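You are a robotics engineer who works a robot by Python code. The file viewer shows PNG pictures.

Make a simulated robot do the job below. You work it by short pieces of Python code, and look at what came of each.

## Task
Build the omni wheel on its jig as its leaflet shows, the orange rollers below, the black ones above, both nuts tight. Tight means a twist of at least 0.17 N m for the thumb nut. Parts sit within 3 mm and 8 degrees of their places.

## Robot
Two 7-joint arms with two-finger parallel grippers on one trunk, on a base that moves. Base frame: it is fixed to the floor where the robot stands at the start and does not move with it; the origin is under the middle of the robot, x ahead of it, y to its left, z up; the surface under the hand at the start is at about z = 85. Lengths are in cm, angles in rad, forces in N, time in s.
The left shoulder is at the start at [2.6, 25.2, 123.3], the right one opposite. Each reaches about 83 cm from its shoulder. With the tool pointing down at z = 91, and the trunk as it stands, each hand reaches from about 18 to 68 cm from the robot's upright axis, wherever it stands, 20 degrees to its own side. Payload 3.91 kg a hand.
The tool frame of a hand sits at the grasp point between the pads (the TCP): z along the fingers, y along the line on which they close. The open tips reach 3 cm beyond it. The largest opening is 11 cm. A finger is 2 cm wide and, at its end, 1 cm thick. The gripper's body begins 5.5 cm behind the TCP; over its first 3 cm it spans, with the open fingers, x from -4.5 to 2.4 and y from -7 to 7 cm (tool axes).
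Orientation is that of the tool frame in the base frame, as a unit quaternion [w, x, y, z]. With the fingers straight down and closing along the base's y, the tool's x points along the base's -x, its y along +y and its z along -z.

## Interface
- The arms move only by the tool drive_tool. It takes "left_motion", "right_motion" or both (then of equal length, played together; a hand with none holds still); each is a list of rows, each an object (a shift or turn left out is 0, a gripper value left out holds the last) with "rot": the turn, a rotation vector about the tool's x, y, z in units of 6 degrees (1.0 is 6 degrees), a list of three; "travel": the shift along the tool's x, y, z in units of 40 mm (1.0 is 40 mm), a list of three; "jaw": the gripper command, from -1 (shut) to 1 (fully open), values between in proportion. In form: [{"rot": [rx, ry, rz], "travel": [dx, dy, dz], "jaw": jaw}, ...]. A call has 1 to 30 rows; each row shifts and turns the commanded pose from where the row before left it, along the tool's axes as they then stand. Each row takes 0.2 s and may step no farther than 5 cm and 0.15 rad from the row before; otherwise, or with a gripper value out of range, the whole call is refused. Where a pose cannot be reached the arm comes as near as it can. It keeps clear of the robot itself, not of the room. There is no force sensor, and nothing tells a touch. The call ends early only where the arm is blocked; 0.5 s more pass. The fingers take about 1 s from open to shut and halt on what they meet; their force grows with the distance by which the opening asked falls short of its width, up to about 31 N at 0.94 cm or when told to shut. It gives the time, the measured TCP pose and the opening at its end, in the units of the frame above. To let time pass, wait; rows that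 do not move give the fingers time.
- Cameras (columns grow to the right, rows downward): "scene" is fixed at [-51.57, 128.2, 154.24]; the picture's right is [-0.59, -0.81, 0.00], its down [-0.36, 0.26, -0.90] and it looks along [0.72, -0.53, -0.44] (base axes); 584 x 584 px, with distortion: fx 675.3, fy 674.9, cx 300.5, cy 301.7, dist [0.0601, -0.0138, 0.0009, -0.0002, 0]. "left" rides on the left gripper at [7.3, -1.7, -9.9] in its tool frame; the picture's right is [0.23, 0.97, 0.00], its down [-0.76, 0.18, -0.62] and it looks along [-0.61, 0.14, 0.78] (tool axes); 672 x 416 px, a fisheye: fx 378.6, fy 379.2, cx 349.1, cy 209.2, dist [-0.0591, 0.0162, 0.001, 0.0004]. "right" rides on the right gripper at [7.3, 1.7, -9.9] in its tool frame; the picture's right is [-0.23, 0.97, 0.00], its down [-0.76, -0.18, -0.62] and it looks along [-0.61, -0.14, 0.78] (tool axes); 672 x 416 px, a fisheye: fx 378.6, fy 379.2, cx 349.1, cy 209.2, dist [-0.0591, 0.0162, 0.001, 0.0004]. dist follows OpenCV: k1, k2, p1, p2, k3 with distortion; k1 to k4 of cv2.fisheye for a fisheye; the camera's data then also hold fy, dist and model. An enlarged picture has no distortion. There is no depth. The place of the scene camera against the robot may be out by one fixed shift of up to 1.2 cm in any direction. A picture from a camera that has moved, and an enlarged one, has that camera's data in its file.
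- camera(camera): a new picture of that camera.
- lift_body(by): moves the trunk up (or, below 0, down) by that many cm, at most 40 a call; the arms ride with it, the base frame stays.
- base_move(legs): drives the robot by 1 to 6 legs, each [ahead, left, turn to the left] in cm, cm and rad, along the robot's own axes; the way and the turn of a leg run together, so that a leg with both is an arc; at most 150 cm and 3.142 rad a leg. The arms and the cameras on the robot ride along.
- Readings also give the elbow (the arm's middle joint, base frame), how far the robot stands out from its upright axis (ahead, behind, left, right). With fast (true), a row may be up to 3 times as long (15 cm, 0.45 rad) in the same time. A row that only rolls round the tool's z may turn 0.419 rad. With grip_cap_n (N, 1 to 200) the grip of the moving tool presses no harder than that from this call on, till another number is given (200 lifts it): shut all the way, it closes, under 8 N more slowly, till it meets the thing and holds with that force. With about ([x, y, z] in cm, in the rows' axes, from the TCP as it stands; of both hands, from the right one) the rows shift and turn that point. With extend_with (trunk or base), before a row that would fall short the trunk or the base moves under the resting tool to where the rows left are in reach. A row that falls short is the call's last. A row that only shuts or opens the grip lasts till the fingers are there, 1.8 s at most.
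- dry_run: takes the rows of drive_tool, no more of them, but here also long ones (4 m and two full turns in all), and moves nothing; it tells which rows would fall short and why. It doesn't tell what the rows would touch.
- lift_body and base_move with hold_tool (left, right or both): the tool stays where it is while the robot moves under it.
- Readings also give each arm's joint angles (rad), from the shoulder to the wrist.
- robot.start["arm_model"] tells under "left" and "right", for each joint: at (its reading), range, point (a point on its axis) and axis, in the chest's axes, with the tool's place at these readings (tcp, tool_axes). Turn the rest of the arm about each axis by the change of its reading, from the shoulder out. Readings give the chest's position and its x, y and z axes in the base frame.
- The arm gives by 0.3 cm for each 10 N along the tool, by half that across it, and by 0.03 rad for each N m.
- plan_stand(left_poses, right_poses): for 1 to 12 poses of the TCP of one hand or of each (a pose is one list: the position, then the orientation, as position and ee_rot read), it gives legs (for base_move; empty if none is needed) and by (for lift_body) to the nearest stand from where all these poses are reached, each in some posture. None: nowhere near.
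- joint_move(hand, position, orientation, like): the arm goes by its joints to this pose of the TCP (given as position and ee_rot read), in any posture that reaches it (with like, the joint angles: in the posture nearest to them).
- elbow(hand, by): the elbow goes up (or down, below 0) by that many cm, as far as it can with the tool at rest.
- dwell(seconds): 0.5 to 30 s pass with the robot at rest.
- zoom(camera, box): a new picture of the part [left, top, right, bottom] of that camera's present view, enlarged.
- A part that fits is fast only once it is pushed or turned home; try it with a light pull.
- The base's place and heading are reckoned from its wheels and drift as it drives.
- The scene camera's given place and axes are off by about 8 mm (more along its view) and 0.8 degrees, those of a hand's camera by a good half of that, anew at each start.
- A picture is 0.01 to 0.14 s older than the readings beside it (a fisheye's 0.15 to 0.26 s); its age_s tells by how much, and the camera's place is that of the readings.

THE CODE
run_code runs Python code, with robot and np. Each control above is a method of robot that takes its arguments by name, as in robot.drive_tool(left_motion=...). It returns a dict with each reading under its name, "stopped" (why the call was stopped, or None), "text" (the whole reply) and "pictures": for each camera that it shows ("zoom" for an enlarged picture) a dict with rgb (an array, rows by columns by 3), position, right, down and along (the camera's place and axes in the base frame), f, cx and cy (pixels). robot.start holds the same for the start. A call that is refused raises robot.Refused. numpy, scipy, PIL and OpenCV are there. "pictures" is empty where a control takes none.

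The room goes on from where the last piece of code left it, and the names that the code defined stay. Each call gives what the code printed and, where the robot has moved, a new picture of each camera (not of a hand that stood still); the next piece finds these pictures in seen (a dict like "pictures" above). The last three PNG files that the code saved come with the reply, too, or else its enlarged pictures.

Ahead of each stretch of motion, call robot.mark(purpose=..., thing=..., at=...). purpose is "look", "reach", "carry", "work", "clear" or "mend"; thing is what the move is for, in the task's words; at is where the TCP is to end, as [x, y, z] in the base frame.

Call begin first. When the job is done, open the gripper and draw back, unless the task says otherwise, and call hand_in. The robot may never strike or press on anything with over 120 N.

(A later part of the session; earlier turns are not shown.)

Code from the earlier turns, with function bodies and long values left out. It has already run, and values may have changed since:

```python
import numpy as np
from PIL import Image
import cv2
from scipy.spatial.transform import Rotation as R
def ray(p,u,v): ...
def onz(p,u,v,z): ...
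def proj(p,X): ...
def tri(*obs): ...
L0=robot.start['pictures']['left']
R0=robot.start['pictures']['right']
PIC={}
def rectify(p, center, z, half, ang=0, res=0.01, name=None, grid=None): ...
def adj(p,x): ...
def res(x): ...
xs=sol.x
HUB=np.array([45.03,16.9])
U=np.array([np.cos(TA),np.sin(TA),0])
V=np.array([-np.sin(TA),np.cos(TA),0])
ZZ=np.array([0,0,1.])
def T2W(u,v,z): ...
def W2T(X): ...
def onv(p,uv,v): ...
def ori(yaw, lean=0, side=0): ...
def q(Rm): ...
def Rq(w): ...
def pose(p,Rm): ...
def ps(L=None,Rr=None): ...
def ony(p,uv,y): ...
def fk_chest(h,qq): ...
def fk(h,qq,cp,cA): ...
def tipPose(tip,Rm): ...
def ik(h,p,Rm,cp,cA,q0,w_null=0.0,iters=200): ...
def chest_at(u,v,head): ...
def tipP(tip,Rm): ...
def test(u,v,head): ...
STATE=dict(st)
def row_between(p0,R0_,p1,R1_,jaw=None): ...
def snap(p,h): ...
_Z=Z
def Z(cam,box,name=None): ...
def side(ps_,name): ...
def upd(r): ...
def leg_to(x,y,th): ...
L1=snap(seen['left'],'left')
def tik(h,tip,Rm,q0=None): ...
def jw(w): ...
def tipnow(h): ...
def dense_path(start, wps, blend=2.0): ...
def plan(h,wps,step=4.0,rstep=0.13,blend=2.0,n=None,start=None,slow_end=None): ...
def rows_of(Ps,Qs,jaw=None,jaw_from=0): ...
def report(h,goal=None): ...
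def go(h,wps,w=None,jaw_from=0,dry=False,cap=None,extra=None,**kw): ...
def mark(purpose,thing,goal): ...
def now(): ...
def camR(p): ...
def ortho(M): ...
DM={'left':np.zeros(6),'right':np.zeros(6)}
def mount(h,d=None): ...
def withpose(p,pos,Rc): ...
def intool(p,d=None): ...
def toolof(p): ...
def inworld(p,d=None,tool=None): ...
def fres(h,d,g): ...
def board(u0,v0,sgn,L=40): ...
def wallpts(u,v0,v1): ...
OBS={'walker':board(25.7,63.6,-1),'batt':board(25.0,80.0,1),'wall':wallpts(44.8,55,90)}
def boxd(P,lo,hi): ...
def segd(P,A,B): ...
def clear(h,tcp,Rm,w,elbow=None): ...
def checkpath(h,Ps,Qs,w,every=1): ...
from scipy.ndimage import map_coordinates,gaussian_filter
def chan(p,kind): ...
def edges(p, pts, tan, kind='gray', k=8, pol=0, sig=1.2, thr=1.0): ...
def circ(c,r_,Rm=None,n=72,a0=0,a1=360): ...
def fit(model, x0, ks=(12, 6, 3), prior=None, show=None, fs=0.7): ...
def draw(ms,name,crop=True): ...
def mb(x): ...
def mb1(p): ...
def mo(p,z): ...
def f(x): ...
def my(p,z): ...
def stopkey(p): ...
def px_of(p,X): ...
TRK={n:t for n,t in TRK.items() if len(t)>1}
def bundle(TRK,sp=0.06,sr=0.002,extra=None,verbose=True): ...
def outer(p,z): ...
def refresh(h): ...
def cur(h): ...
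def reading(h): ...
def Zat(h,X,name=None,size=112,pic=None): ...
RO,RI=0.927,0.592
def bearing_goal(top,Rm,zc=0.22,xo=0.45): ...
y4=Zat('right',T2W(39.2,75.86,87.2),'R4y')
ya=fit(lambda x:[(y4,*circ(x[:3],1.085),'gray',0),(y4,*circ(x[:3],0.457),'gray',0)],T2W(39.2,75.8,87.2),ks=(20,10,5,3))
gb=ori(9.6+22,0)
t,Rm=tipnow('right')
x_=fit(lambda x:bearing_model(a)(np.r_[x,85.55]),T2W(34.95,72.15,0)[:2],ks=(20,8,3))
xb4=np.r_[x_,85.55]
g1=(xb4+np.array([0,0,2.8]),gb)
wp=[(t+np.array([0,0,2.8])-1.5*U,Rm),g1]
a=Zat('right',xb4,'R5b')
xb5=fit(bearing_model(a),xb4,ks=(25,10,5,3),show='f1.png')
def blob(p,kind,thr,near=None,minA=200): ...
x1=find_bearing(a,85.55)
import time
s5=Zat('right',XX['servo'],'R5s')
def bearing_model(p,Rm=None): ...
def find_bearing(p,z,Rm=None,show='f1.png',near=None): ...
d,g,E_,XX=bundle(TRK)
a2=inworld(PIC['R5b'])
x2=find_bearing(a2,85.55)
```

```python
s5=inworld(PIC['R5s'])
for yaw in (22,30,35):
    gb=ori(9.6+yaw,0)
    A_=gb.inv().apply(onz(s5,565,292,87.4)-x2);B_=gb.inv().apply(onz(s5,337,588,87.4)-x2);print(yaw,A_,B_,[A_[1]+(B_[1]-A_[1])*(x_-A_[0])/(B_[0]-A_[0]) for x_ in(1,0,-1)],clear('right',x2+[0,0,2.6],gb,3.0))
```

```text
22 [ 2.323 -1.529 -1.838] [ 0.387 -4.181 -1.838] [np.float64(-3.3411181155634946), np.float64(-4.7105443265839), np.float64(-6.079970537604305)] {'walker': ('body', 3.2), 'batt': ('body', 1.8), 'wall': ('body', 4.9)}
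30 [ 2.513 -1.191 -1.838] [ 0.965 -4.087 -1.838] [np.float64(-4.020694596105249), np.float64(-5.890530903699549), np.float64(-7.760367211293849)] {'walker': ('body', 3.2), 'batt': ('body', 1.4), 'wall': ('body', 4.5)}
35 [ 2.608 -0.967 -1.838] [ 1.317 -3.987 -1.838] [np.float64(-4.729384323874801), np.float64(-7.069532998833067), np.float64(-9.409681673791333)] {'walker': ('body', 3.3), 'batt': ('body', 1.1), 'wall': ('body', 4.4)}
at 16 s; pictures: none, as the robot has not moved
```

```python
gb=ori(9.6+22,0)
g2=(x2+np.array([0,0,-0.38]),gb)
mark('reach','bearing',g2)
r=go('right',[(x2+np.array([0,0,0.9]),gb),g2],step=1.5,blend=0.9)
a=Zat('right',x2,'R6b');x3=find_bearing(a,85.55);t,Rm=tipnow('right');print(W2T(x3),'bearing top in tip frame',Rm.inv().apply(x3-t))
```

```text
right tip(T) [34.068 72.411 85.308] w 3.45 j [2.15, 0.031, -1.929, 0.997, -1.3, 1.325, -2.599] elbow [ 13.5  50.3 114. ] err [ 0.301 -0.184  0.126] rot [-0.03 -0.32 -0.12] t 17.4
fit n 144 inl 119 mad 0.77
fit n 142 inl 136 mad 0.43
bias 0.003102301131739513
[34.172 72.563 85.448] bearing top in tip frame [-0.154  0.101 -0.14 ]
at 17 s; pictures: scene, right, f1.png
```

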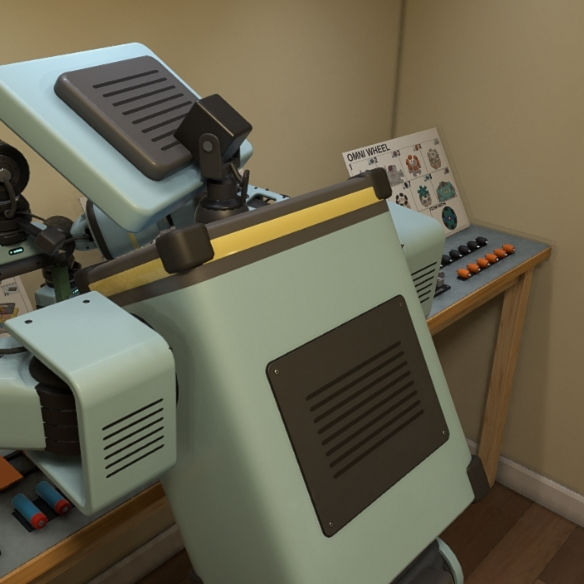

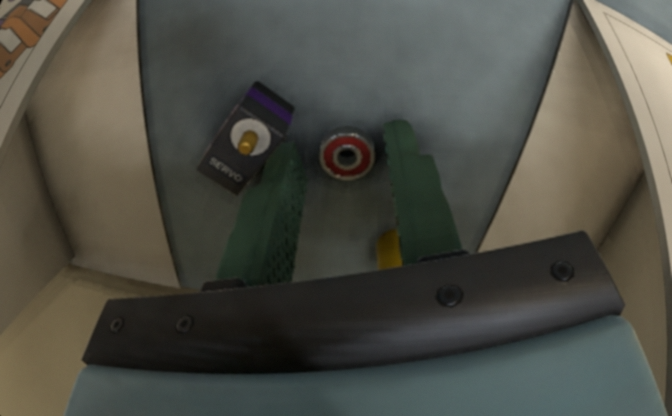

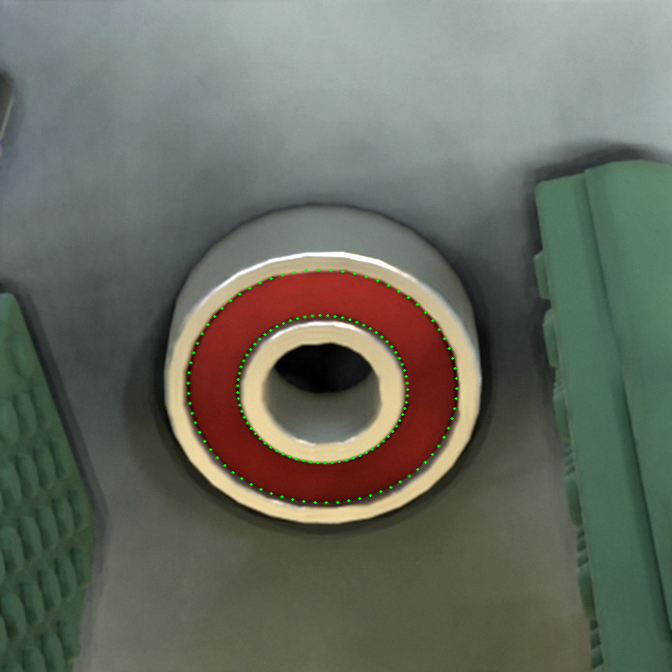

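```python
s6=Zat('right',XX['servo']+0.3*U-0.5*ZZ,'R6s');side([s6],'s.png');print(proj(s6,[XX[k] for k in('servo','servoCorner','servoCorner2','servoO')]))
def sil(p,c_,r_,h0,h1,axis=ZZ,n=8):
    # silhouette lines of a cylinder
    o=np.array(p['position']);d_=o-c_;d_=d_-axis*(d_@axis);L_=np.linalg.norm(d_);e1=d_/L_;e2=np.cross(axis,e1);ca_=r_/L_;out=[]
    for sg in(1,-1):
        P0=c_+r_*(ca_*e1+sg*np.sqrt(1-ca_**2)*e2);out.append((P0+np.linspace(h0,h1,n)[:,None]*axis,np.tile(axis*(-sg),(n,1))))
    return np.vstack([o_[0] for o_ in out]),np.vstack([o_[1] for o_ in out])
for n,xx in(('R3b',None),('R5b',None),('R6b',None)):
    p=inworld(PIC[n]);xx=find_bearing(p,85.55,show=None);yaw=np.degrees(np.arctan2(*(xx-p['position'])[1::-1]))
    ro=fit(lambda x:[(p,*circ(xx,x[0],R.from_euler('z',yaw,degrees=True),a0=-80,a1=80),'gray',1)],[1.09],ks=(6,3))
    rh=fit(lambda x:[(p,*circ(xx,x[0],R.from_euler('z',yaw,degrees=True),a0=120,a1=240),'gray',-1)],[0.4],ks=(6,3))
    print(n,W2T(xx),'outer',ro,'hole',rh,'dist',np.linalg.norm(xx-p['position']))
```

```text
[[344.67  357.172]
 [313.249 616.192]
 [ 58.578 467.022]
 [315.144 516.972]]
fit n 144 inl 136 mad 0.52
fit n 144 inl 138 mad 0.55
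bias -0.0003256696899662984
fit n 72 inl 72 mad 0.45
fit n 72 inl 72 mad 0.25
R3b [41.606 70.39  85.563] outer [1.103] hole [0.385] dist 18.737656678854275
fit n 144 inl 95 mad 1.04
fit n 144 inl 140 mad 0.28
bias 0.010120938948804808
fit n 72 inl 72 mad 0.25
fit n 72 inl 72 mad 0.2
R5b [33.767 72.595 85.562] outer [1.096] hole [0.393] dist 17.25755989607711
fit n 144 inl 119 mad 0.77
fit n 142 inl 136 mad 0.43
bias 0.003102301131739513
fit n 72 inl 72 mad 0.48
fit n 69 inl 62 mad 0.43
R6b [34.172 72.563 85.448] outer [1.103] hole [0.387] dist 15.178139154976856
at 17 s; pictures: s.png
```

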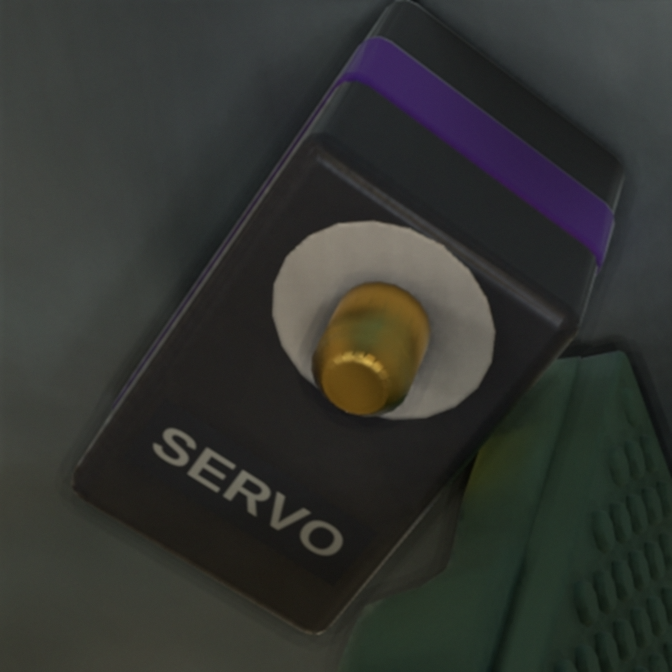

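```python
def nudge(h,dw,n=1,extra=None,cap=None,drot=None):
    p,Rm=cur(h);rows=[{'travel':[float(t) for t in Rm.inv().apply(dw)/4/n],'rot':[0,0,0] if drot is None else [float(t) for t in Rm.inv().apply(drot)/np.radians(6)/n]} for _ in range(n)]
    a_={h+'_motion':rows+(extra or [])}
    if cap:a_['grip_cap_n']=cap
    r=upd(robot.drive_tool(**a_));report(h);return r
dw=x3-t+np.array([0,0,-0.40]);print(W2T(np.r_[HUB,0]+dw))
nudge('right',dw)
a=Zat('right',x3,'R7b');x4=find_bearing(a,85.55);t,Rm=tipnow('right');print(W2T(x4),'bearing top in tip frame',Rm.inv().apply(x4-t))
```

```text
[ 0.104  0.152 -0.26 ]
right tip(T) [34.032 72.568 84.9  ] w 3.45 j [2.143, 0.023, -1.929, 0.979, -1.302, 1.325, -2.606] elbow [ 13.4  50.7 113.9] t 17.9
fit n 143 inl 51 mad 3.18
fit n 142 inl 136 mad 0.53
bias 0.0031890459372937987
[34.021 72.626 85.217] bearing top in tip frame [-0.013  0.057 -0.318]
at 18 s; pictures: scene, f1.png
```

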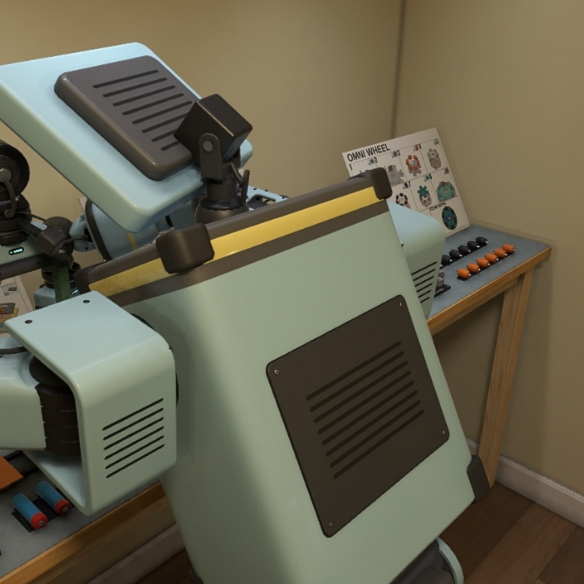

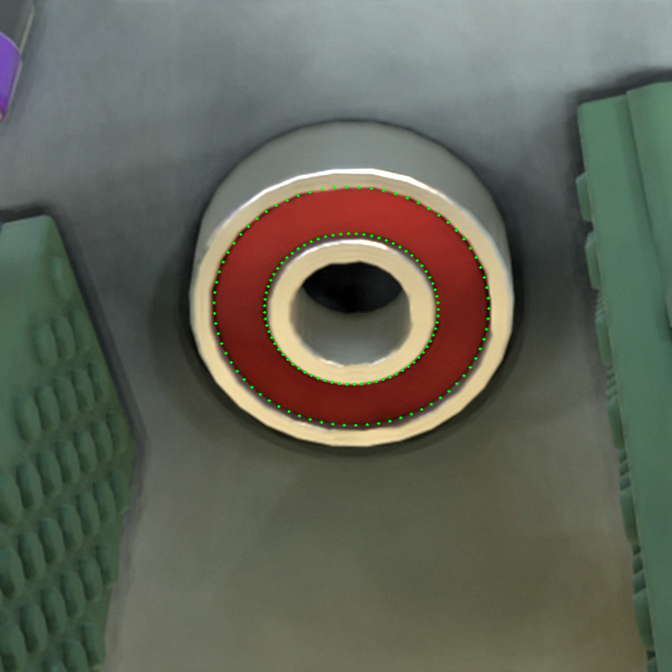

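```python
def grip(h,jaw=-1,cap=None,extra=None):
    a_={h+'_motion':[{'jaw':float(jaw)}]+(extra or [])}
    if cap:a_['grip_cap_n']=cap
    r=upd(robot.drive_tool(**a_));report(h);return r
mark('reach','bearing',tipnow('right'))
grip('right',-1,cap=16)
def held_bearing(h,name=None):
    p=refresh(h);t,Rm=tipnow(h);a=Zat(h,t+[0,0,0.3],name);x=find_bearing(a,t[2]+0.3);o=Rm.inv().apply(x-t);print('in tip frame',o);return o
hb=held_bearing('right','R8b')
```

```text
right tip(T) [34.039 72.568 84.904] w 2.12 j [2.143, 0.023, -1.929, 0.979, -1.302, 1.323, -2.606] elbow [ 13.5  50.7 113.8] t 18.9
fit n 144 inl 72 mad 1.48
fit n 142 inl 136 mad 0.44
bias 0.0030326159700889473
in tip frame [ 0.105  0.001 -0.556]
at 19 s; pictures: scene, right, f1.png
```

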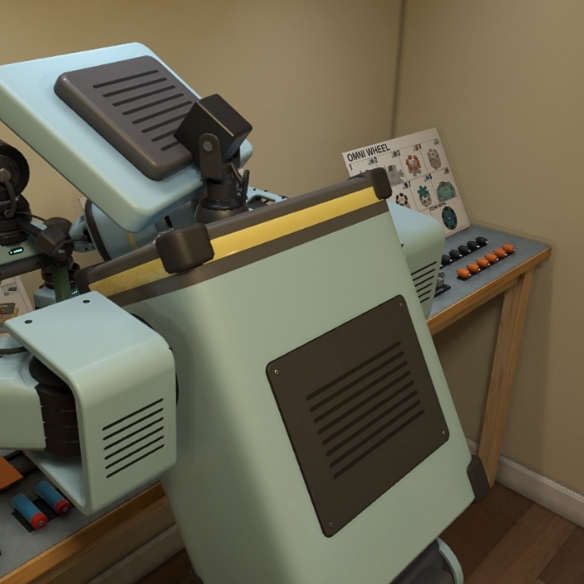

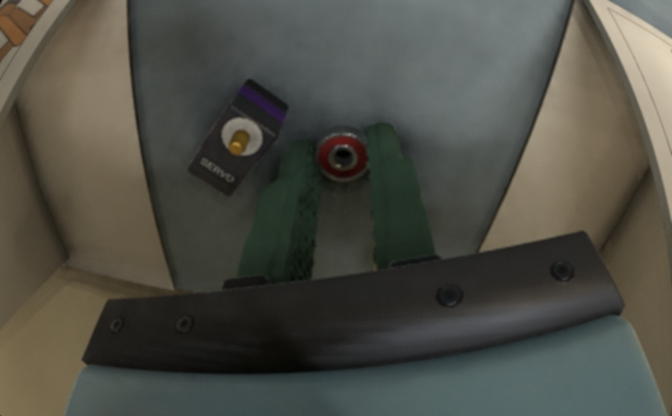

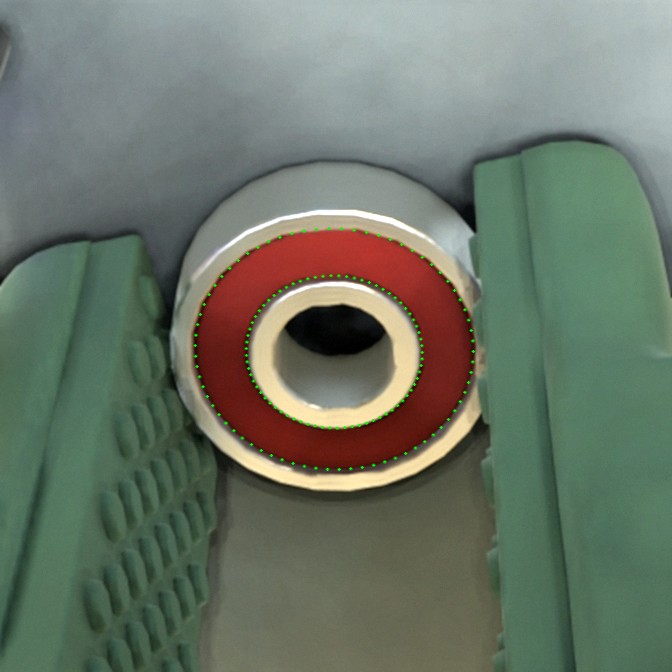

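```python
for n in('R6b','R7b','R8b'): print(n,{k:PIC[n][k] for k in('f','cx','cy','age_s')},PIC[n]['position'])
t,Rm=tipnow('right')
for box in([287,100,399,212],[270,90,382,202],[300,115,412,227],[263,76,423,236],[303,116,383,196]):
    z=_Z('right',box);z['w']=2.12;a=inworld(z);x=find_bearing(a,t[2]+0.3,show=None);print(box,z['f'],z['cx'],z['cy'],Rm.inv().apply(x-t))
side([PIC['R7b'],PIC['R8b']],'s.png')
```

```text
R6b {'f': 2170.4, 'cx': 332.5, 'cy': 688.3, 'age_s': 0.198} [59.35 91.64 98.2 ]
R7b {'f': 2186.2, 'cx': 372.9, 'cy': 613.3, 'age_s': 0.196} [59.3 91.8 97.8]
R8b {'f': 2176.7, 'cx': 368.4, 'cy': 649.9, 'age_s': 0.191} [59.3 91.8 97.8]
fit n 144 inl 74 mad 1.45
fit n 143 inl 136 mad 0.57
bias 0.0029050168499264715
[287, 100, 399, 212] 2176.7 373.3 655.3 [ 0.104  0.    -0.553]
fit n 144 inl 71 mad 1.6
fit n 142 inl 135 mad 0.44
bias 0.0029085319198397766
[270, 90, 382, 202] 2139.5 475.9 712.9 [ 0.108  0.003 -0.563]
fit n 144 inl 70 mad 1.61
fit n 141 inl 128 mad 0.47
bias 0.0032851067184027738
[300, 115, 412, 227] 2195.8 294.1 566.4 [ 0.109  0.005 -0.567]
fit n 144 inl 78 mad 1.08
fit n 144 inl 142 mad 0.45
bias 0.0019141178593244153
[263, 76, 423, 236] 1483.4 362.4 562.2 [ 0.113  0.007 -0.585]
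fit n 138 inl 68 mad 1.72
fit n 141 inl 129 mad 0.58
bias 0.003318445151071414
[303, 116, 383, 196] 2506.8 377.8 697.0 [ 0.11   0.005 -0.568]
at 19 s; pictures: s.png
```

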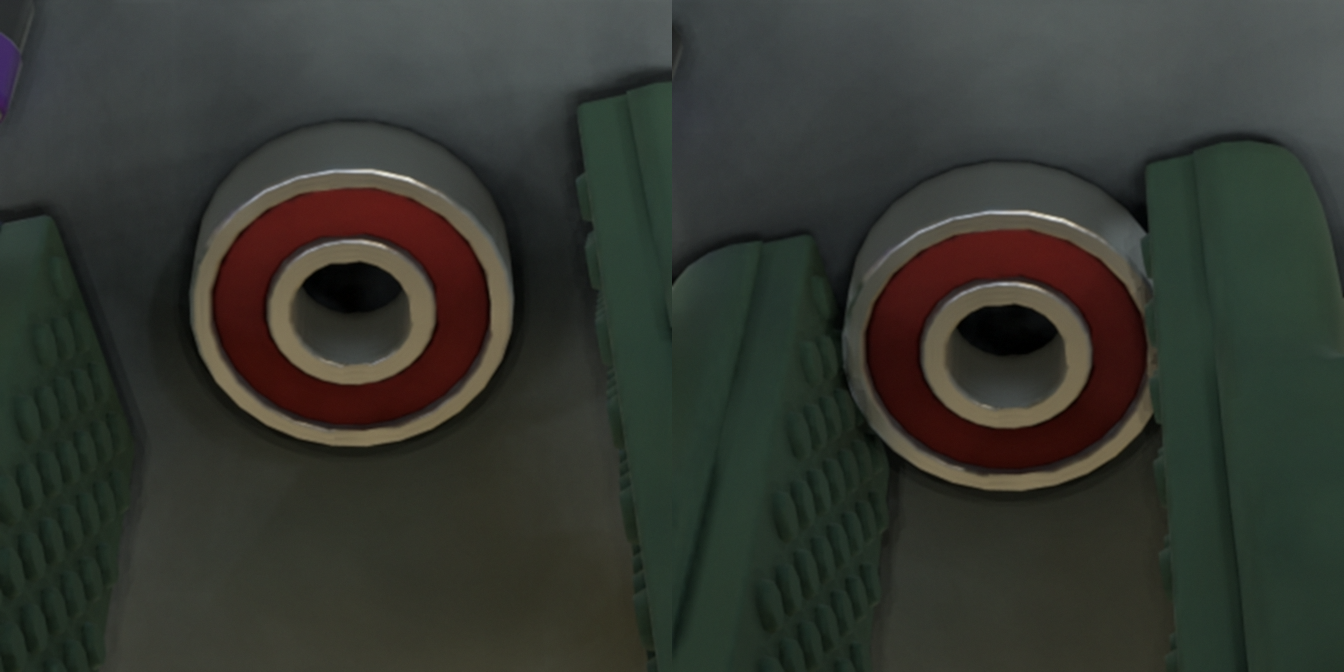

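```python
STILL=[{'travel':[0,0,0]}]
t,Rm=tipnow('right')
gc=(T2W(6,50,100),ori(9.6-80))
wp=[(t+np.array([0,0,5.5])-1.0*U,Rm),(T2W(21,70.5,96),ori(9.6+10)),(T2W(12,62,100),ori(9.6-30)),gc]
Ps,Qs=go('right',wp,dry=True,blend=5,step=4.5);checkpath('right',Ps,Qs,2.2)
```

```text
18 rows: every row is in reach
1 0.0 {'walker': ('body', 3.2), 'batt': ('body', 1.6), 'wall': ('body', 4.9)}
2 0.0 {'walker': ('body', 3.2), 'batt': ('body', 0.9), 'wall': ('body', 5.6)}
3 0.0 {'walker': ('body', 4.0), 'batt': ('body', 1.6), 'wall': ('body', 8.6)}
4 0.0 {'walker': ('body', 4.7), 'batt': ('body', 4.9), 'wall': ('wrist', 12.4)}
5 0.0 {'walker': ('body', 7.5), 'batt': ('body', 8.8), 'wall': ('wrist', 16.2)}
6 0.0 {'walker': ('fing', 10.1), 'batt': ('body', 11.9), 'wall': ('wrist', 19.1)}
7 0.0 {'walker': ('fing', 12.0), 'batt': ('body', 14.2), 'wall': ('wrist', 20.9)}
8 0.0 {'walker': ('fing', 13.8), 'batt': ('body', 16.4), 'wall': ('wrist', 22.5)}
9 0.0 {'walker': ('fing', 15.0), 'batt': ('body', 18.8), 'wall': ('wrist', 24.1)}
10 0.0 {'walker': ('fing', 16.0), 'batt': ('body', 21.3), 'wall': ('body', 25.3)}
11 0.0 {'walker': ('fing', 17.1), 'batt': ('fing', 23.5), 'wall': ('body', 26.3)}
12 0.0 {'walker': ('fing', 17.9), 'batt': ('fing', 25.5), 'wall': ('body', 27.1)}
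13 0.0 {'walker': ('fing', 18.5), 'batt': ('fing', 27.2), 'wall': ('body', 27.9)}
14 0.0 {'walker': ('fing', 19.1), 'batt': ('fing', 28.9), 'wall': ('body', 28.8)}
15 0.0 {'walker': ('fing', 19.8), 'batt': ('fing', 30.6), 'wall': ('body', 29.8)}
16 0.0 {'walker': ('fing', 20.5), 'batt': ('fing', 32.5), 'wall': ('body', 31.2)}
17 0.0 {'walker': ('fing', 21.3), 'batt': ('cam', 33.7), 'wall': ('wrist', 32.4)}
18 0.0 {'walker': ('fing', 21.8), 'batt': ('cam', 34.3), 'wall': ('wrist', 33.1)}
at 19 s; pictures: scene
```

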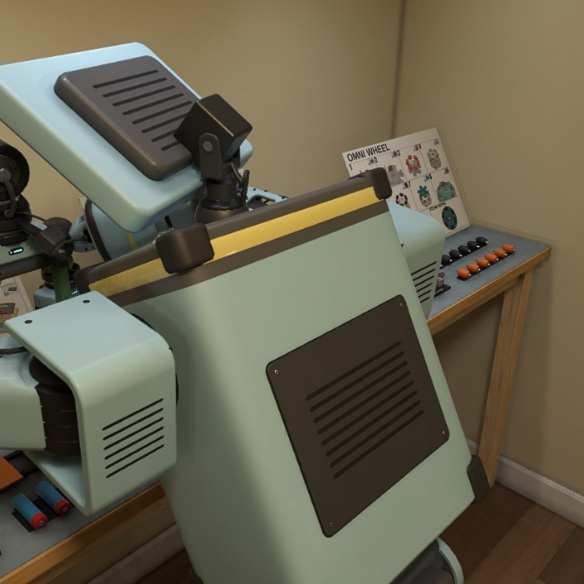

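```python
wp=[(t+np.array([0,0,5.5])-1.0*U-0.4*V,ori(9.6+12)),(T2W(21,70.5,96),ori(9.6+3)),(T2W(12,62,100),ori(9.6-35)),gc]
Ps,Qs=plan('right',wp,blend=5,step=4.5);checkpath('right',Ps[:5],Qs[:5],2.2)
mark('carry','bearing',gc)
r=go('right',wp,blend=5,step=4.5,extra=STILL)
hb=held_bearing('right','R9b')
```

```text
1 0.0 {'walker': ('body', 3.1), 'batt': ('body', 1.8), 'wall': ('body', 5.0)}
2 0.0 {'walker': ('body', 3.0), 'batt': ('body', 1.7), 'wall': ('wrist', 5.7)}
3 0.0 {'walker': ('body', 3.5), 'batt': ('body', 2.3), 'wall': ('wrist', 8.5)}
4 0.0 {'walker': ('body', 4.3), 'batt': ('body', 4.7), 'wall': ('wrist', 12.4)}
right tip(T) [  6.037  50.166 100.215] w 2.12 j [2.609, 1.068, -1.768, 2.438, -1.183, 1.559, -0.398] elbow [ -3.6  20.5 121.2] err [0.037 0.166 0.215] rot [-0.04  0.05  0.23] t 22.9
fit n 129 inl 64 mad 1.5
fit n 139 inl 131 mad 0.4
bias 0.012793127915506807
in tip frame [ 0.09  -0.002 -0.555]
at 23 s; pictures: scene, right, f1.png
```

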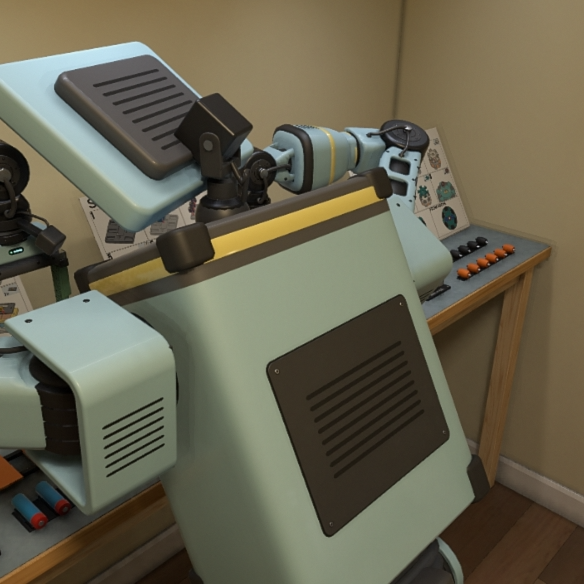

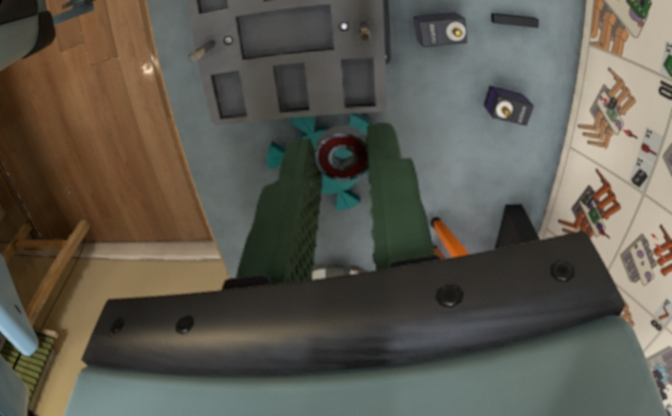

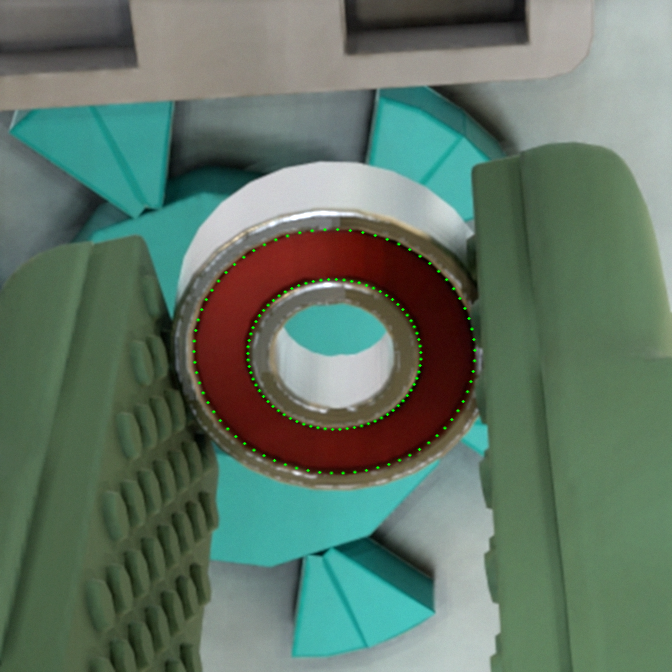

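```python
p=inworld(refresh('right'))
for uv in[(86,224),(22,228),(100,243),(200,243)]: print(uv,W2T(onz(p,*uv,0)))
for z in(42,46):print(z,W2T(onz(p,50,335,z)),W2T(onz(p,20,400,z)))
Z('right',[0,200,130,416])
YS=T2W(38.96,75.87,87.25)
gs=ori(9.6+25,22)
g2=(np.r_[YS[:2],86.35],gs);g1=(g2[0]-gs.apply([0,0,1])*1.0-2.0*U+np.array([0,0,2.6]),gs)
g0=(T2W(22,72,97),ori(9.6+18,22))
Ps,Qs=go('left',[g0,g1,g2],dry=True,blend=6,step=4.5);checkpath('left',Ps,Qs,4.0)
```

```text
(86, 224) [-131.331  -36.564    0.   ]
(22, 228) [-195.521  -38.883    0.   ]
(100, 243) [-128.481  -49.49     0.   ]
(200, 243) [-66.151 -48.944  -0.   ]
42 [-172.33   -83.949   42.   ] [-498.312 -337.666   42.   ]
46 [-162.298  -76.01    46.   ] [-470.018 -315.513   46.   ]
14 rows: every row is in reach
1 0.0 {'walker': ('fing', 38.0), 'batt': ('fore', 26.3), 'wall': ('wrist', 34.5)}
2 0.0 {'walker': ('fing', 35.3), 'batt': ('fore', 25.0), 'wall': ('wrist', 33.6)}
3 0.0 {'walker': ('fing', 31.2), 'batt': ('fing', 22.9), 'wall': ('body', 32.0)}
4 0.0 {'walker': ('fing', 26.9), 'batt': ('fing', 19.8), 'wall': ('body', 29.7)}
5 0.0 {'walker': ('fing', 22.6), 'batt': ('fing', 16.7), 'wall': ('body', 27.4)}
6 0.0 {'walker': ('fing', 18.3), 'batt': ('fing', 14.2), 'wall': ('body', 25.2)}
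7 0.0 {'walker': ('fing', 14.1), 'batt': ('fing', 11.9), 'wall': ('body', 22.9)}
8 0.0 {'walker': ('fing', 9.9), 'batt': ('fing', 9.1), 'wall': ('body', 20.0)}
9 0.0 {'walker': ('fing', 7.0), 'batt': ('fing', 5.6), 'wall': ('body', 16.3)}
10 0.0 {'walker': ('fing', 6.4), 'batt': ('fing', 2.4), 'wall': ('body', 12.4)}
11 0.0 {'walker': ('body', 4.9), 'batt': ('body', 1.4), 'wall': ('body', 8.6)}
12 0.0 {'walker': ('body', 4.5), 'batt': ('body', 0.0), 'wall': ('body', 5.1)}
13 0.0 {'walker': ('cam', 3.9), 'batt': ('body', 0.1), 'wall': ('body', 3.5)}
14 0.0 {'walker': ('cam', 3.3), 'batt': ('body', 0.6), 'wall': ('body', 2.8)}
at 23 s; pictures: scene, 165_zoom.png
```

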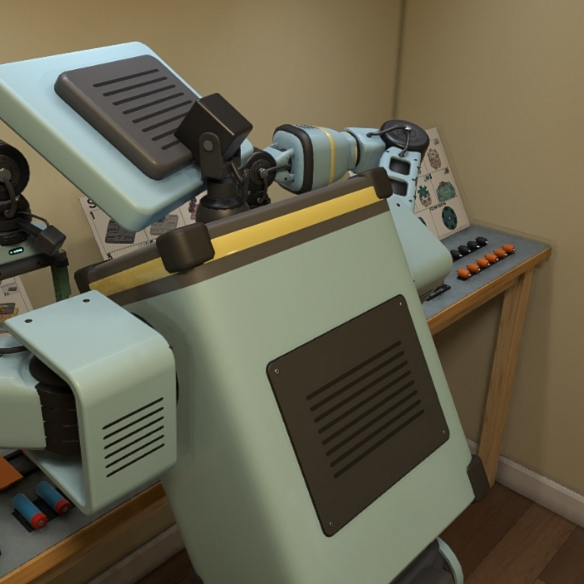

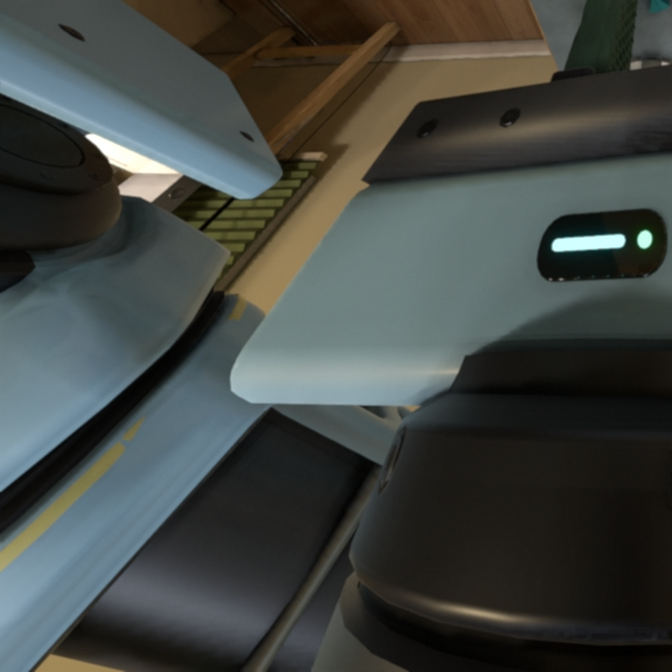

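```python
cp=np.array(STATE['chest position']);cA=STATE['chest axes']
for lean in(22,27,32):
  for yaw in(20,30,40,50):
    gs=ori(9.6+yaw,lean);tip=np.r_[YS[:2],86.5]
    out=[]
    for off in([0,0,0],[-1.0,-0.5,1.5],[-3,-1.8,2.5],[-8,-3.5,4]):
        tp=tip+off[0]*U+off[1]*V+off[2]*ZZ;p,M=tipP(tp,gs);x,e=ik('left',p,M,cp,cA,np.array(STATE['left_joint angles']));el=fk('left',x,cp,cA)[2][3]
        c=clear('left',p,gs,3.6,el);k=min(c,key=lambda k:c[k][1]);out.append((k,)+c[k]+(round(float(e),2),))
    print(lean,yaw,out)
```

```text
22 20 [('batt', 'body', 0.4, 0.0), ('batt', 'body', 0.2, 0.0), ('batt', 'body', 1.1, 0.0), ('batt', 'body', 3.6, 0.0)]
22 30 [('batt', 'body', 0.7, 0.0), ('batt', 'body', 0.6, 0.0), ('batt', 'body', 1.3, 0.0), ('walker', 'body', 3.3, 0.0)]
22 40 [('walker', 'cam', 0.1, 0.0), ('walker', 'cam', 0.8, 0.0), ('batt', 'body', 1.5, 0.0), ('walker', 'body', 2.4, 0.0)]
22 50 [('walker', 'cam', -1.5, 0.0), ('walker', 'cam', -1.2, 0.0), ('walker', 'cam', 0.9, 0.0), ('walker', 'body', 1.5, 0.0)]
27 20 [('batt', 'body', 0.3, 0.0), ('batt', 'body', 0.5, 0.0), ('batt', 'body', 1.3, 0.0), ('walker', 'body', 3.9, 0.0)]
27 30 [('batt', 'body', 0.9, 0.0), ('batt', 'body', 0.9, 0.0), ('batt', 'body', 1.6, 0.0), ('walker', 'body', 3.3, 0.0)]
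27 40 [('walker', 'cam', -0.3, 0.0), ('walker', 'cam', 0.5, 0.0), ('walker', 'body', 1.3, 0.0), ('walker', 'body', 2.4, 0.0)]
27 50 [('walker', 'cam', -2.1, 0.0), ('walker', 'cam', -1.5, 0.0), ('walker', 'body', 0.4, 0.0), ('walker', 'body', 1.3, 0.0)]
32 20 [('batt', 'body', 0.5, 0.0), ('batt', 'body', 0.7, 0.0), ('batt', 'body', 1.5, 0.0), ('walker', 'body', 3.9, 0.0)]
32 30 [('batt', 'body', 1.3, 0.0), ('batt', 'body', 1.3, 0.0), ('batt', 'body', 1.8, 0.0), ('walker', 'body', 3.3, 0.0)]
32 40 [('walker', 'cam', -0.8, 0.0), ('walker', 'cam', 0.2, 0.0), ('walker', 'body', 0.9, 0.0), ('walker', 'body', 2.3, 0.0)]
32 50 [('walker', 'cam', -2.2, 0.0), ('walker', 'cam', -1.6, 0.0), ('walker', 'body', 0.0, 0.0), ('walker', 'body', 1.1, 0.0)]
at 23 s; pictures: none, as the robot has not moved
```

```python
import json
def load(n,cam):
    j=json.load(open(f'pics/{n}.json'));j['rgb']=np.array(Image.open(f'pics/{n}.png').convert('RGB'));j['cam']=cam;return j
p=dict(R0);p['cam']='right';pt=intool(p)
def onax(p,uv,k,val):
    o,d=ray(p,*uv);return o+d*(val-o[k])/d[k]
for uv in[(106,299),(583,232)]: print('rail bottom',onax(pt,uv,2,-5.5))
xf=onax(pt,(583,232),2,-5.5)[0]
for uv in[(85,360),(623,305),(623,320),(672,415)]: print('front',onax(pt,uv,0,xf))
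z39=load('039_zoom','left');tp,tR=toolof(p);q39=withpose(z39,tR.inv().apply(inworld(z39)['position']-tp),tR.inv()*camR(inworld(z39)))
yb=onax(pt,(583,232),2,-5.5)[1]
for uv in[(165,360),(245,490),(165,528),(48,365),(30,585),(0,585)]: print(uv,onax(q39,uv,1,yb))
z38=adj(load('038_zoom','scene'),xs);p=dict(L0);p['cam']='left';tp,tR=toolof(p)
q38=withpose(z38,tR.inv().apply(z38['position']-tp),tR.inv()*camR(z38))
im=cv2.resize(z38['rgb'][10:350,190:460],None,fx=3,fy=3,interpolation=cv2.INTER_CUBIC)
def dr(P,col):
    for u_,v_ in proj(q38,P): cv2.circle(im,(int((u_-190+0.5)*3),int((v_-10+0.5)*3)),3,col,-1)
dr([[x_,y_,z_] for x_ in(-4.5,2.4) for y_ in(-4.75,4.75) for z_ in(-5.5,-8.5,-11.5)],(255,0,0));dr([[0,0,z_] for z_ in(0,-5,-10,-15,-19)],(0,255,0));dr([[7.3,-1.7,-9.9]],(255,255,0))
Image.fromarray(im).save('g.png')
```

```text
rail bottom [ 2.209 -5.64  -5.5  ]
rail bottom [ 2.162  5.52  -5.5  ]
front [ 2.162 -5.477 -7.376]
front [ 2.162  5.535 -7.368]
front [ 2.162  5.399 -7.647]
front [ 2.162  5.602 -9.557]
(165, 360) [ 1.342  5.52  -5.493]
(245, 490) [-2.23   5.52  -5.515]
(165, 528) [-2.246  5.52  -7.5  ]
(48, 365) [ 1.877  5.52  -7.463]
(30, 585) [ -2.129   5.52  -10.113]
(0, 585) [ -1.869   5.52  -10.468]
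at 23 s; pictures: g.png
```

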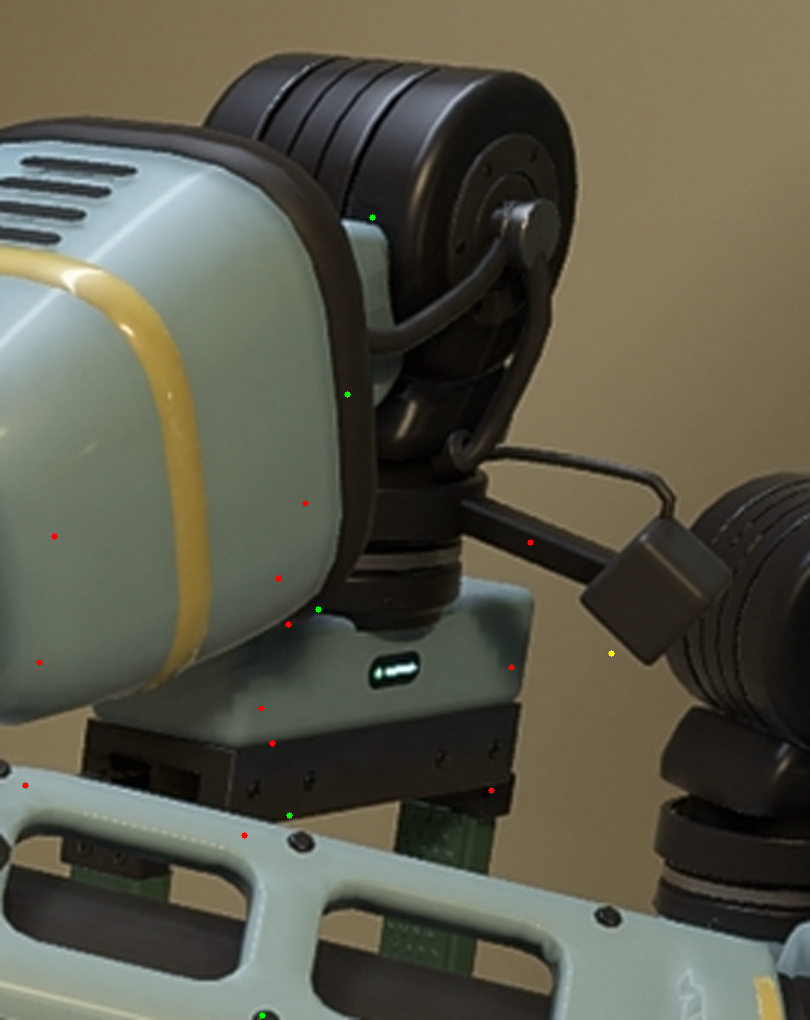

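```python
def clear(h,tcp,Rm,w,elbow=None):
    out={}
    for n,P in OBS.items():
        Q=Rm.inv().apply(P-tcp);sy=1 if h=='right' else -1;hy=max(5.7,w/2+1.7)
        d={'fing':boxd(Q,[-1.1,-w/2-1.7,-5.5],[1.1,w/2+1.7,3]),'body':boxd(Q,[-2.4,-hy,-10.8],[2.4,hy,-5.5]),'bulge':boxd(Q,[-4.5,-2.5,-14],[2.8,2.5,-5.5]),
           'cam':np.linalg.norm(Q-[8.2,1.9*sy,-11.2],axis=1).min()-2.3,'wrist':np.linalg.norm(Q-[0,0,-19],axis=1).min()-5.8}
        if elbow is not None:
            Wr=tcp+Rm.apply([0,0,-19]);e=(elbow-Wr)/np.linalg.norm(elbow-Wr)
            d['fore']=min(segd(P,Wr,Wr+9*e)-4.5,segd(P,Wr+12*e,elbow)-6.5)
        k=min(d,key=d.get);out[n]=(k,round(float(d[k]),1))
    return out
for lean in(15,20,25,30):
  for yaw in(25,30,35,40):
    gs=ori(9.6+yaw,lean);tip=np.r_[YS[:2],86.5]
    out=[]
    for off in([0,0,0],[-1.0,-0.5,1.5],[-3,-1.8,2.5],[-8,-3.0,4]):
        tp=tip+off[0]*U+off[1]*V+off[2]*ZZ;p,M=tipP(tp,gs);x,e=ik('left',p,M,cp,cA,np.array(STATE['left_joint angles']));el=fk('left',x,cp,cA)[2][3]
        c=clear('left',p,gs,3.6,el);k=min(c,key=lambda k:c[k][1]);out.append((k,)+c[k]+(round(float(e),2),))
    print(lean,yaw,out)
```

```text
15 25 [('batt', 'body', 0.5, 0.0), ('batt', 'body', 0.1, 0.0), ('batt', 'body', 0.9, 0.0), ('walker', 'body', 3.5, 0.0)]
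15 30 [('batt', 'body', 0.7, 0.0), ('batt', 'body', 0.3, 0.0), ('batt', 'body', 1.1, 0.0), ('walker', 'body', 3.2, 0.0)]
15 35 [('batt', 'body', 0.9, 0.0), ('batt', 'body', 0.5, 0.0), ('batt', 'body', 1.3, 0.0), ('walker', 'body', 2.9, 0.0)]
15 40 [('batt', 'body', 1.0, 0.0), ('batt', 'body', 0.8, 0.0), ('batt', 'body', 1.5, 0.0), ('walker', 'body', 2.5, 0.0)]
20 25 [('batt', 'body', 0.5, 0.0), ('batt', 'body', 0.4, 0.0), ('batt', 'body', 1.2, 0.0), ('walker', 'body', 3.5, 0.0)]
20 30 [('batt', 'body', 0.7, 0.0), ('batt', 'body', 0.7, 0.0), ('batt', 'body', 1.4, 0.0), ('walker', 'body', 3.2, 0.0)]
20 35 [('batt', 'body', 0.9, 0.0), ('batt', 'body', 1.0, 0.0), ('batt', 'body', 1.7, 0.0), ('walker', 'body', 2.8, 0.0)]
20 40 [('walker', 'cam', 0.8, 0.0), ('batt', 'body', 1.3, 0.0), ('walker', 'body', 1.6, 0.0), ('walker', 'body', 2.3, 0.0)]
25 25 [('batt', 'body', 0.6, 0.0), ('batt', 'body', 0.6, 0.0), ('batt', 'body', 1.4, 0.0), ('walker', 'body', 3.5, 0.0)]
25 30 [('batt', 'body', 0.9, 0.0), ('batt', 'body', 1.0, 0.0), ('batt', 'body', 1.7, 0.0), ('walker', 'body', 3.2, 0.0)]
25 35 [('batt', 'body', 1.4, 0.0), ('batt', 'body', 1.3, 0.0), ('walker', 'body', 1.6, 0.0), ('walker', 'body', 2.7, 0.0)]
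25 40 [('walker', 'cam', 0.4, 0.0), ('walker', 'cam', 1.3, 0.0), ('walker', 'body', 1.1, 0.0), ('walker', 'body', 2.2, 0.0)]
30 25 [('batt', 'body', 0.8, 0.0), ('batt', 'body', 0.9, 0.0), ('batt', 'body', 1.7, 0.0), ('walker', 'body', 3.6, 0.0)]
30 30 [('batt', 'body', 1.3, 0.0), ('batt', 'body', 1.2, 0.0), ('walker', 'body', 1.7, 0.0), ('walker', 'body', 3.2, 0.0)]
30 35 [('walker', 'cam', 1.1, 0.0), ('batt', 'body', 1.6, 0.0), ('walker', 'body', 1.2, 0.0), ('walker', 'body', 2.7, 0.0)]
30 40 [('walker', 'cam', -0.1, 0.0), ('walker', 'cam', 1.0, 0.0), ('walker', 'body', 0.7, 0.0), ('walker', 'body', 2.1, 0.0)]
at 23 s; pictures: none, as the robot has not moved
```

```python
pl=inworld(L1)
for b_,t_ in(((511,38),(551,60)),((580,68),(620,96))):
    B_=onz(pl,*b_,87.5);o,d=ray(pl,*t_);s_=((B_-o)[:2]@d[:2])/(d[:2]@d[:2]);print(W2T(B_),W2T(o+s_*d))
gs=ori(9.6+34,26)
g2=(np.r_[YS[:2],86.5],gs)
g0=(g2[0]-9*U-3.2*V+5*ZZ,gs)
wp=[(T2W(17,77,99),ori(9.6+22,20)),g0]
Ps,Qs=go('left',wp,dry=True,blend=8,step=4.5)
x=np.array(STATE['left_joint angles'])
for P_,Q_ in zip(Ps,Qs):
    x,e=ik('left',P_,Q_.as_matrix(),cp,cA,x);pts=fk('left',x,cp,cA)[2];print(W2T(pts[3]).round(0),W2T(pts[5]).round(0),clear('left',P_,Q_,4,pts[3]))
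```

```text
[ -1.191 108.429  87.5  ] [ -1.498 108.468  95.632]
[ -1.542 117.552  87.5  ] [ -1.593 117.556  95.125]
11 rows: every row is in reach
[  4. 121. 117.] [  4.  93. 131.] {'walker': ('fing', 39.3), 'batt': ('fore', 27.2), 'wall': ('wrist', 35.2)}
[  5. 120. 117.] [  4.  92. 130.] {'walker': ('fing', 37.9), 'batt': ('fore', 26.5), 'wall': ('wrist', 34.8)}
[  6. 118. 117.] [  5.  90. 129.] {'walker': ('fing', 35.0), 'batt': ('fore', 25.2), 'wall': ('wrist', 34.0)}
[  8. 116. 117.] [  6.  87. 127.] {'walker': ('fing', 30.8), 'batt': ('fing', 22.6), 'wall': ('bulge', 32.4)}
[ 10. 113. 116.] [  7.  83. 125.] {'walker': ('fing', 26.4), 'batt': ('fing', 19.3), 'wall': ('bulge', 30.3)}
[ 11. 109. 116.] [  8.  79. 123.] {'walker': ('fing', 22.1), 'batt': ('fing', 16.2), 'wall': ('bulge', 28.3)}
[ 12. 106. 115.] [ 10.  76. 120.] {'walker': ('fing', 17.7), 'batt': ('fing', 13.3), 'wall': ('bulge', 25.9)}
[ 13. 104. 115.] [ 13.  73. 118.] {'walker': ('fing', 13.6), 'batt': ('fing', 10.4), 'wall': ('fing', 22.7)}
[ 13. 102. 114.] [ 16.  71. 116.] {'walker': ('fing', 9.9), 'batt': ('fing', 7.4), 'wall': ('fing', 19.1)}
[ 13.  99. 113.] [ 19.  69. 114.] {'walker': ('fing', 6.9), 'batt': ('fing', 4.5), 'wall': ('fing', 15.5)}
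[ 13.  98. 112.] [ 21.  68. 112.] {'walker': ('body', 4.9), 'batt': ('fing', 3.5), 'wall': ('fing', 13.1)}
[ 13.  97. 112.] [ 22.  67. 111.] {'walker': ('body', 3.7), 'batt': ('fing', 3.7), 'wall': ('fing', 12.0)}
at 23 s; pictures: scene
```

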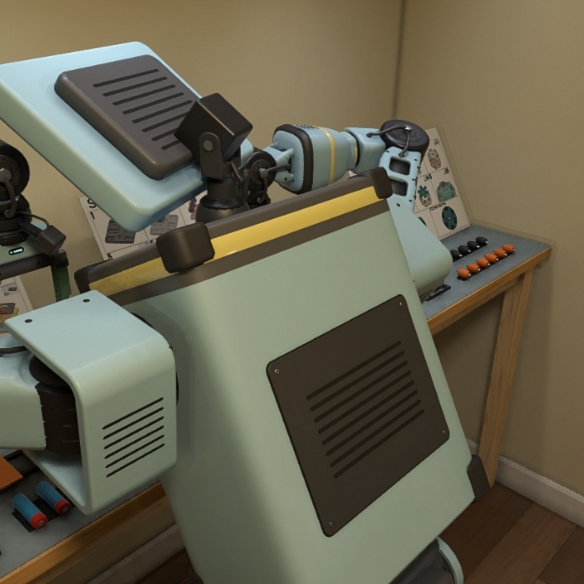

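```python
mark('reach','yellow spacer',g2)
r=go('left',wp,blend=8,step=4.5,w=3.8,extra=STILL)
y=Zat('left',YS-0.8*ZZ,'L2y',size=130);fa=Z('left',[250,95,370,215],'LfA1');fb=Z('left',[350,110,470,230],'LfB1');side([fa,fb],'l.png');side([y],'y.png')
```

```text
left tip(T) [29.888 72.852 91.142] w 3.81 j [2.157, 0.023, -1.724, 1.415, -1.868, 1.616, -1.162] elbow [ 12.9  96.8 114.7] err [-0.072  0.182 -0.358] rot [ 0.14  0.08 -0.25] t 25.4
at 25 s; pictures: scene, left, l.png, y.png
```

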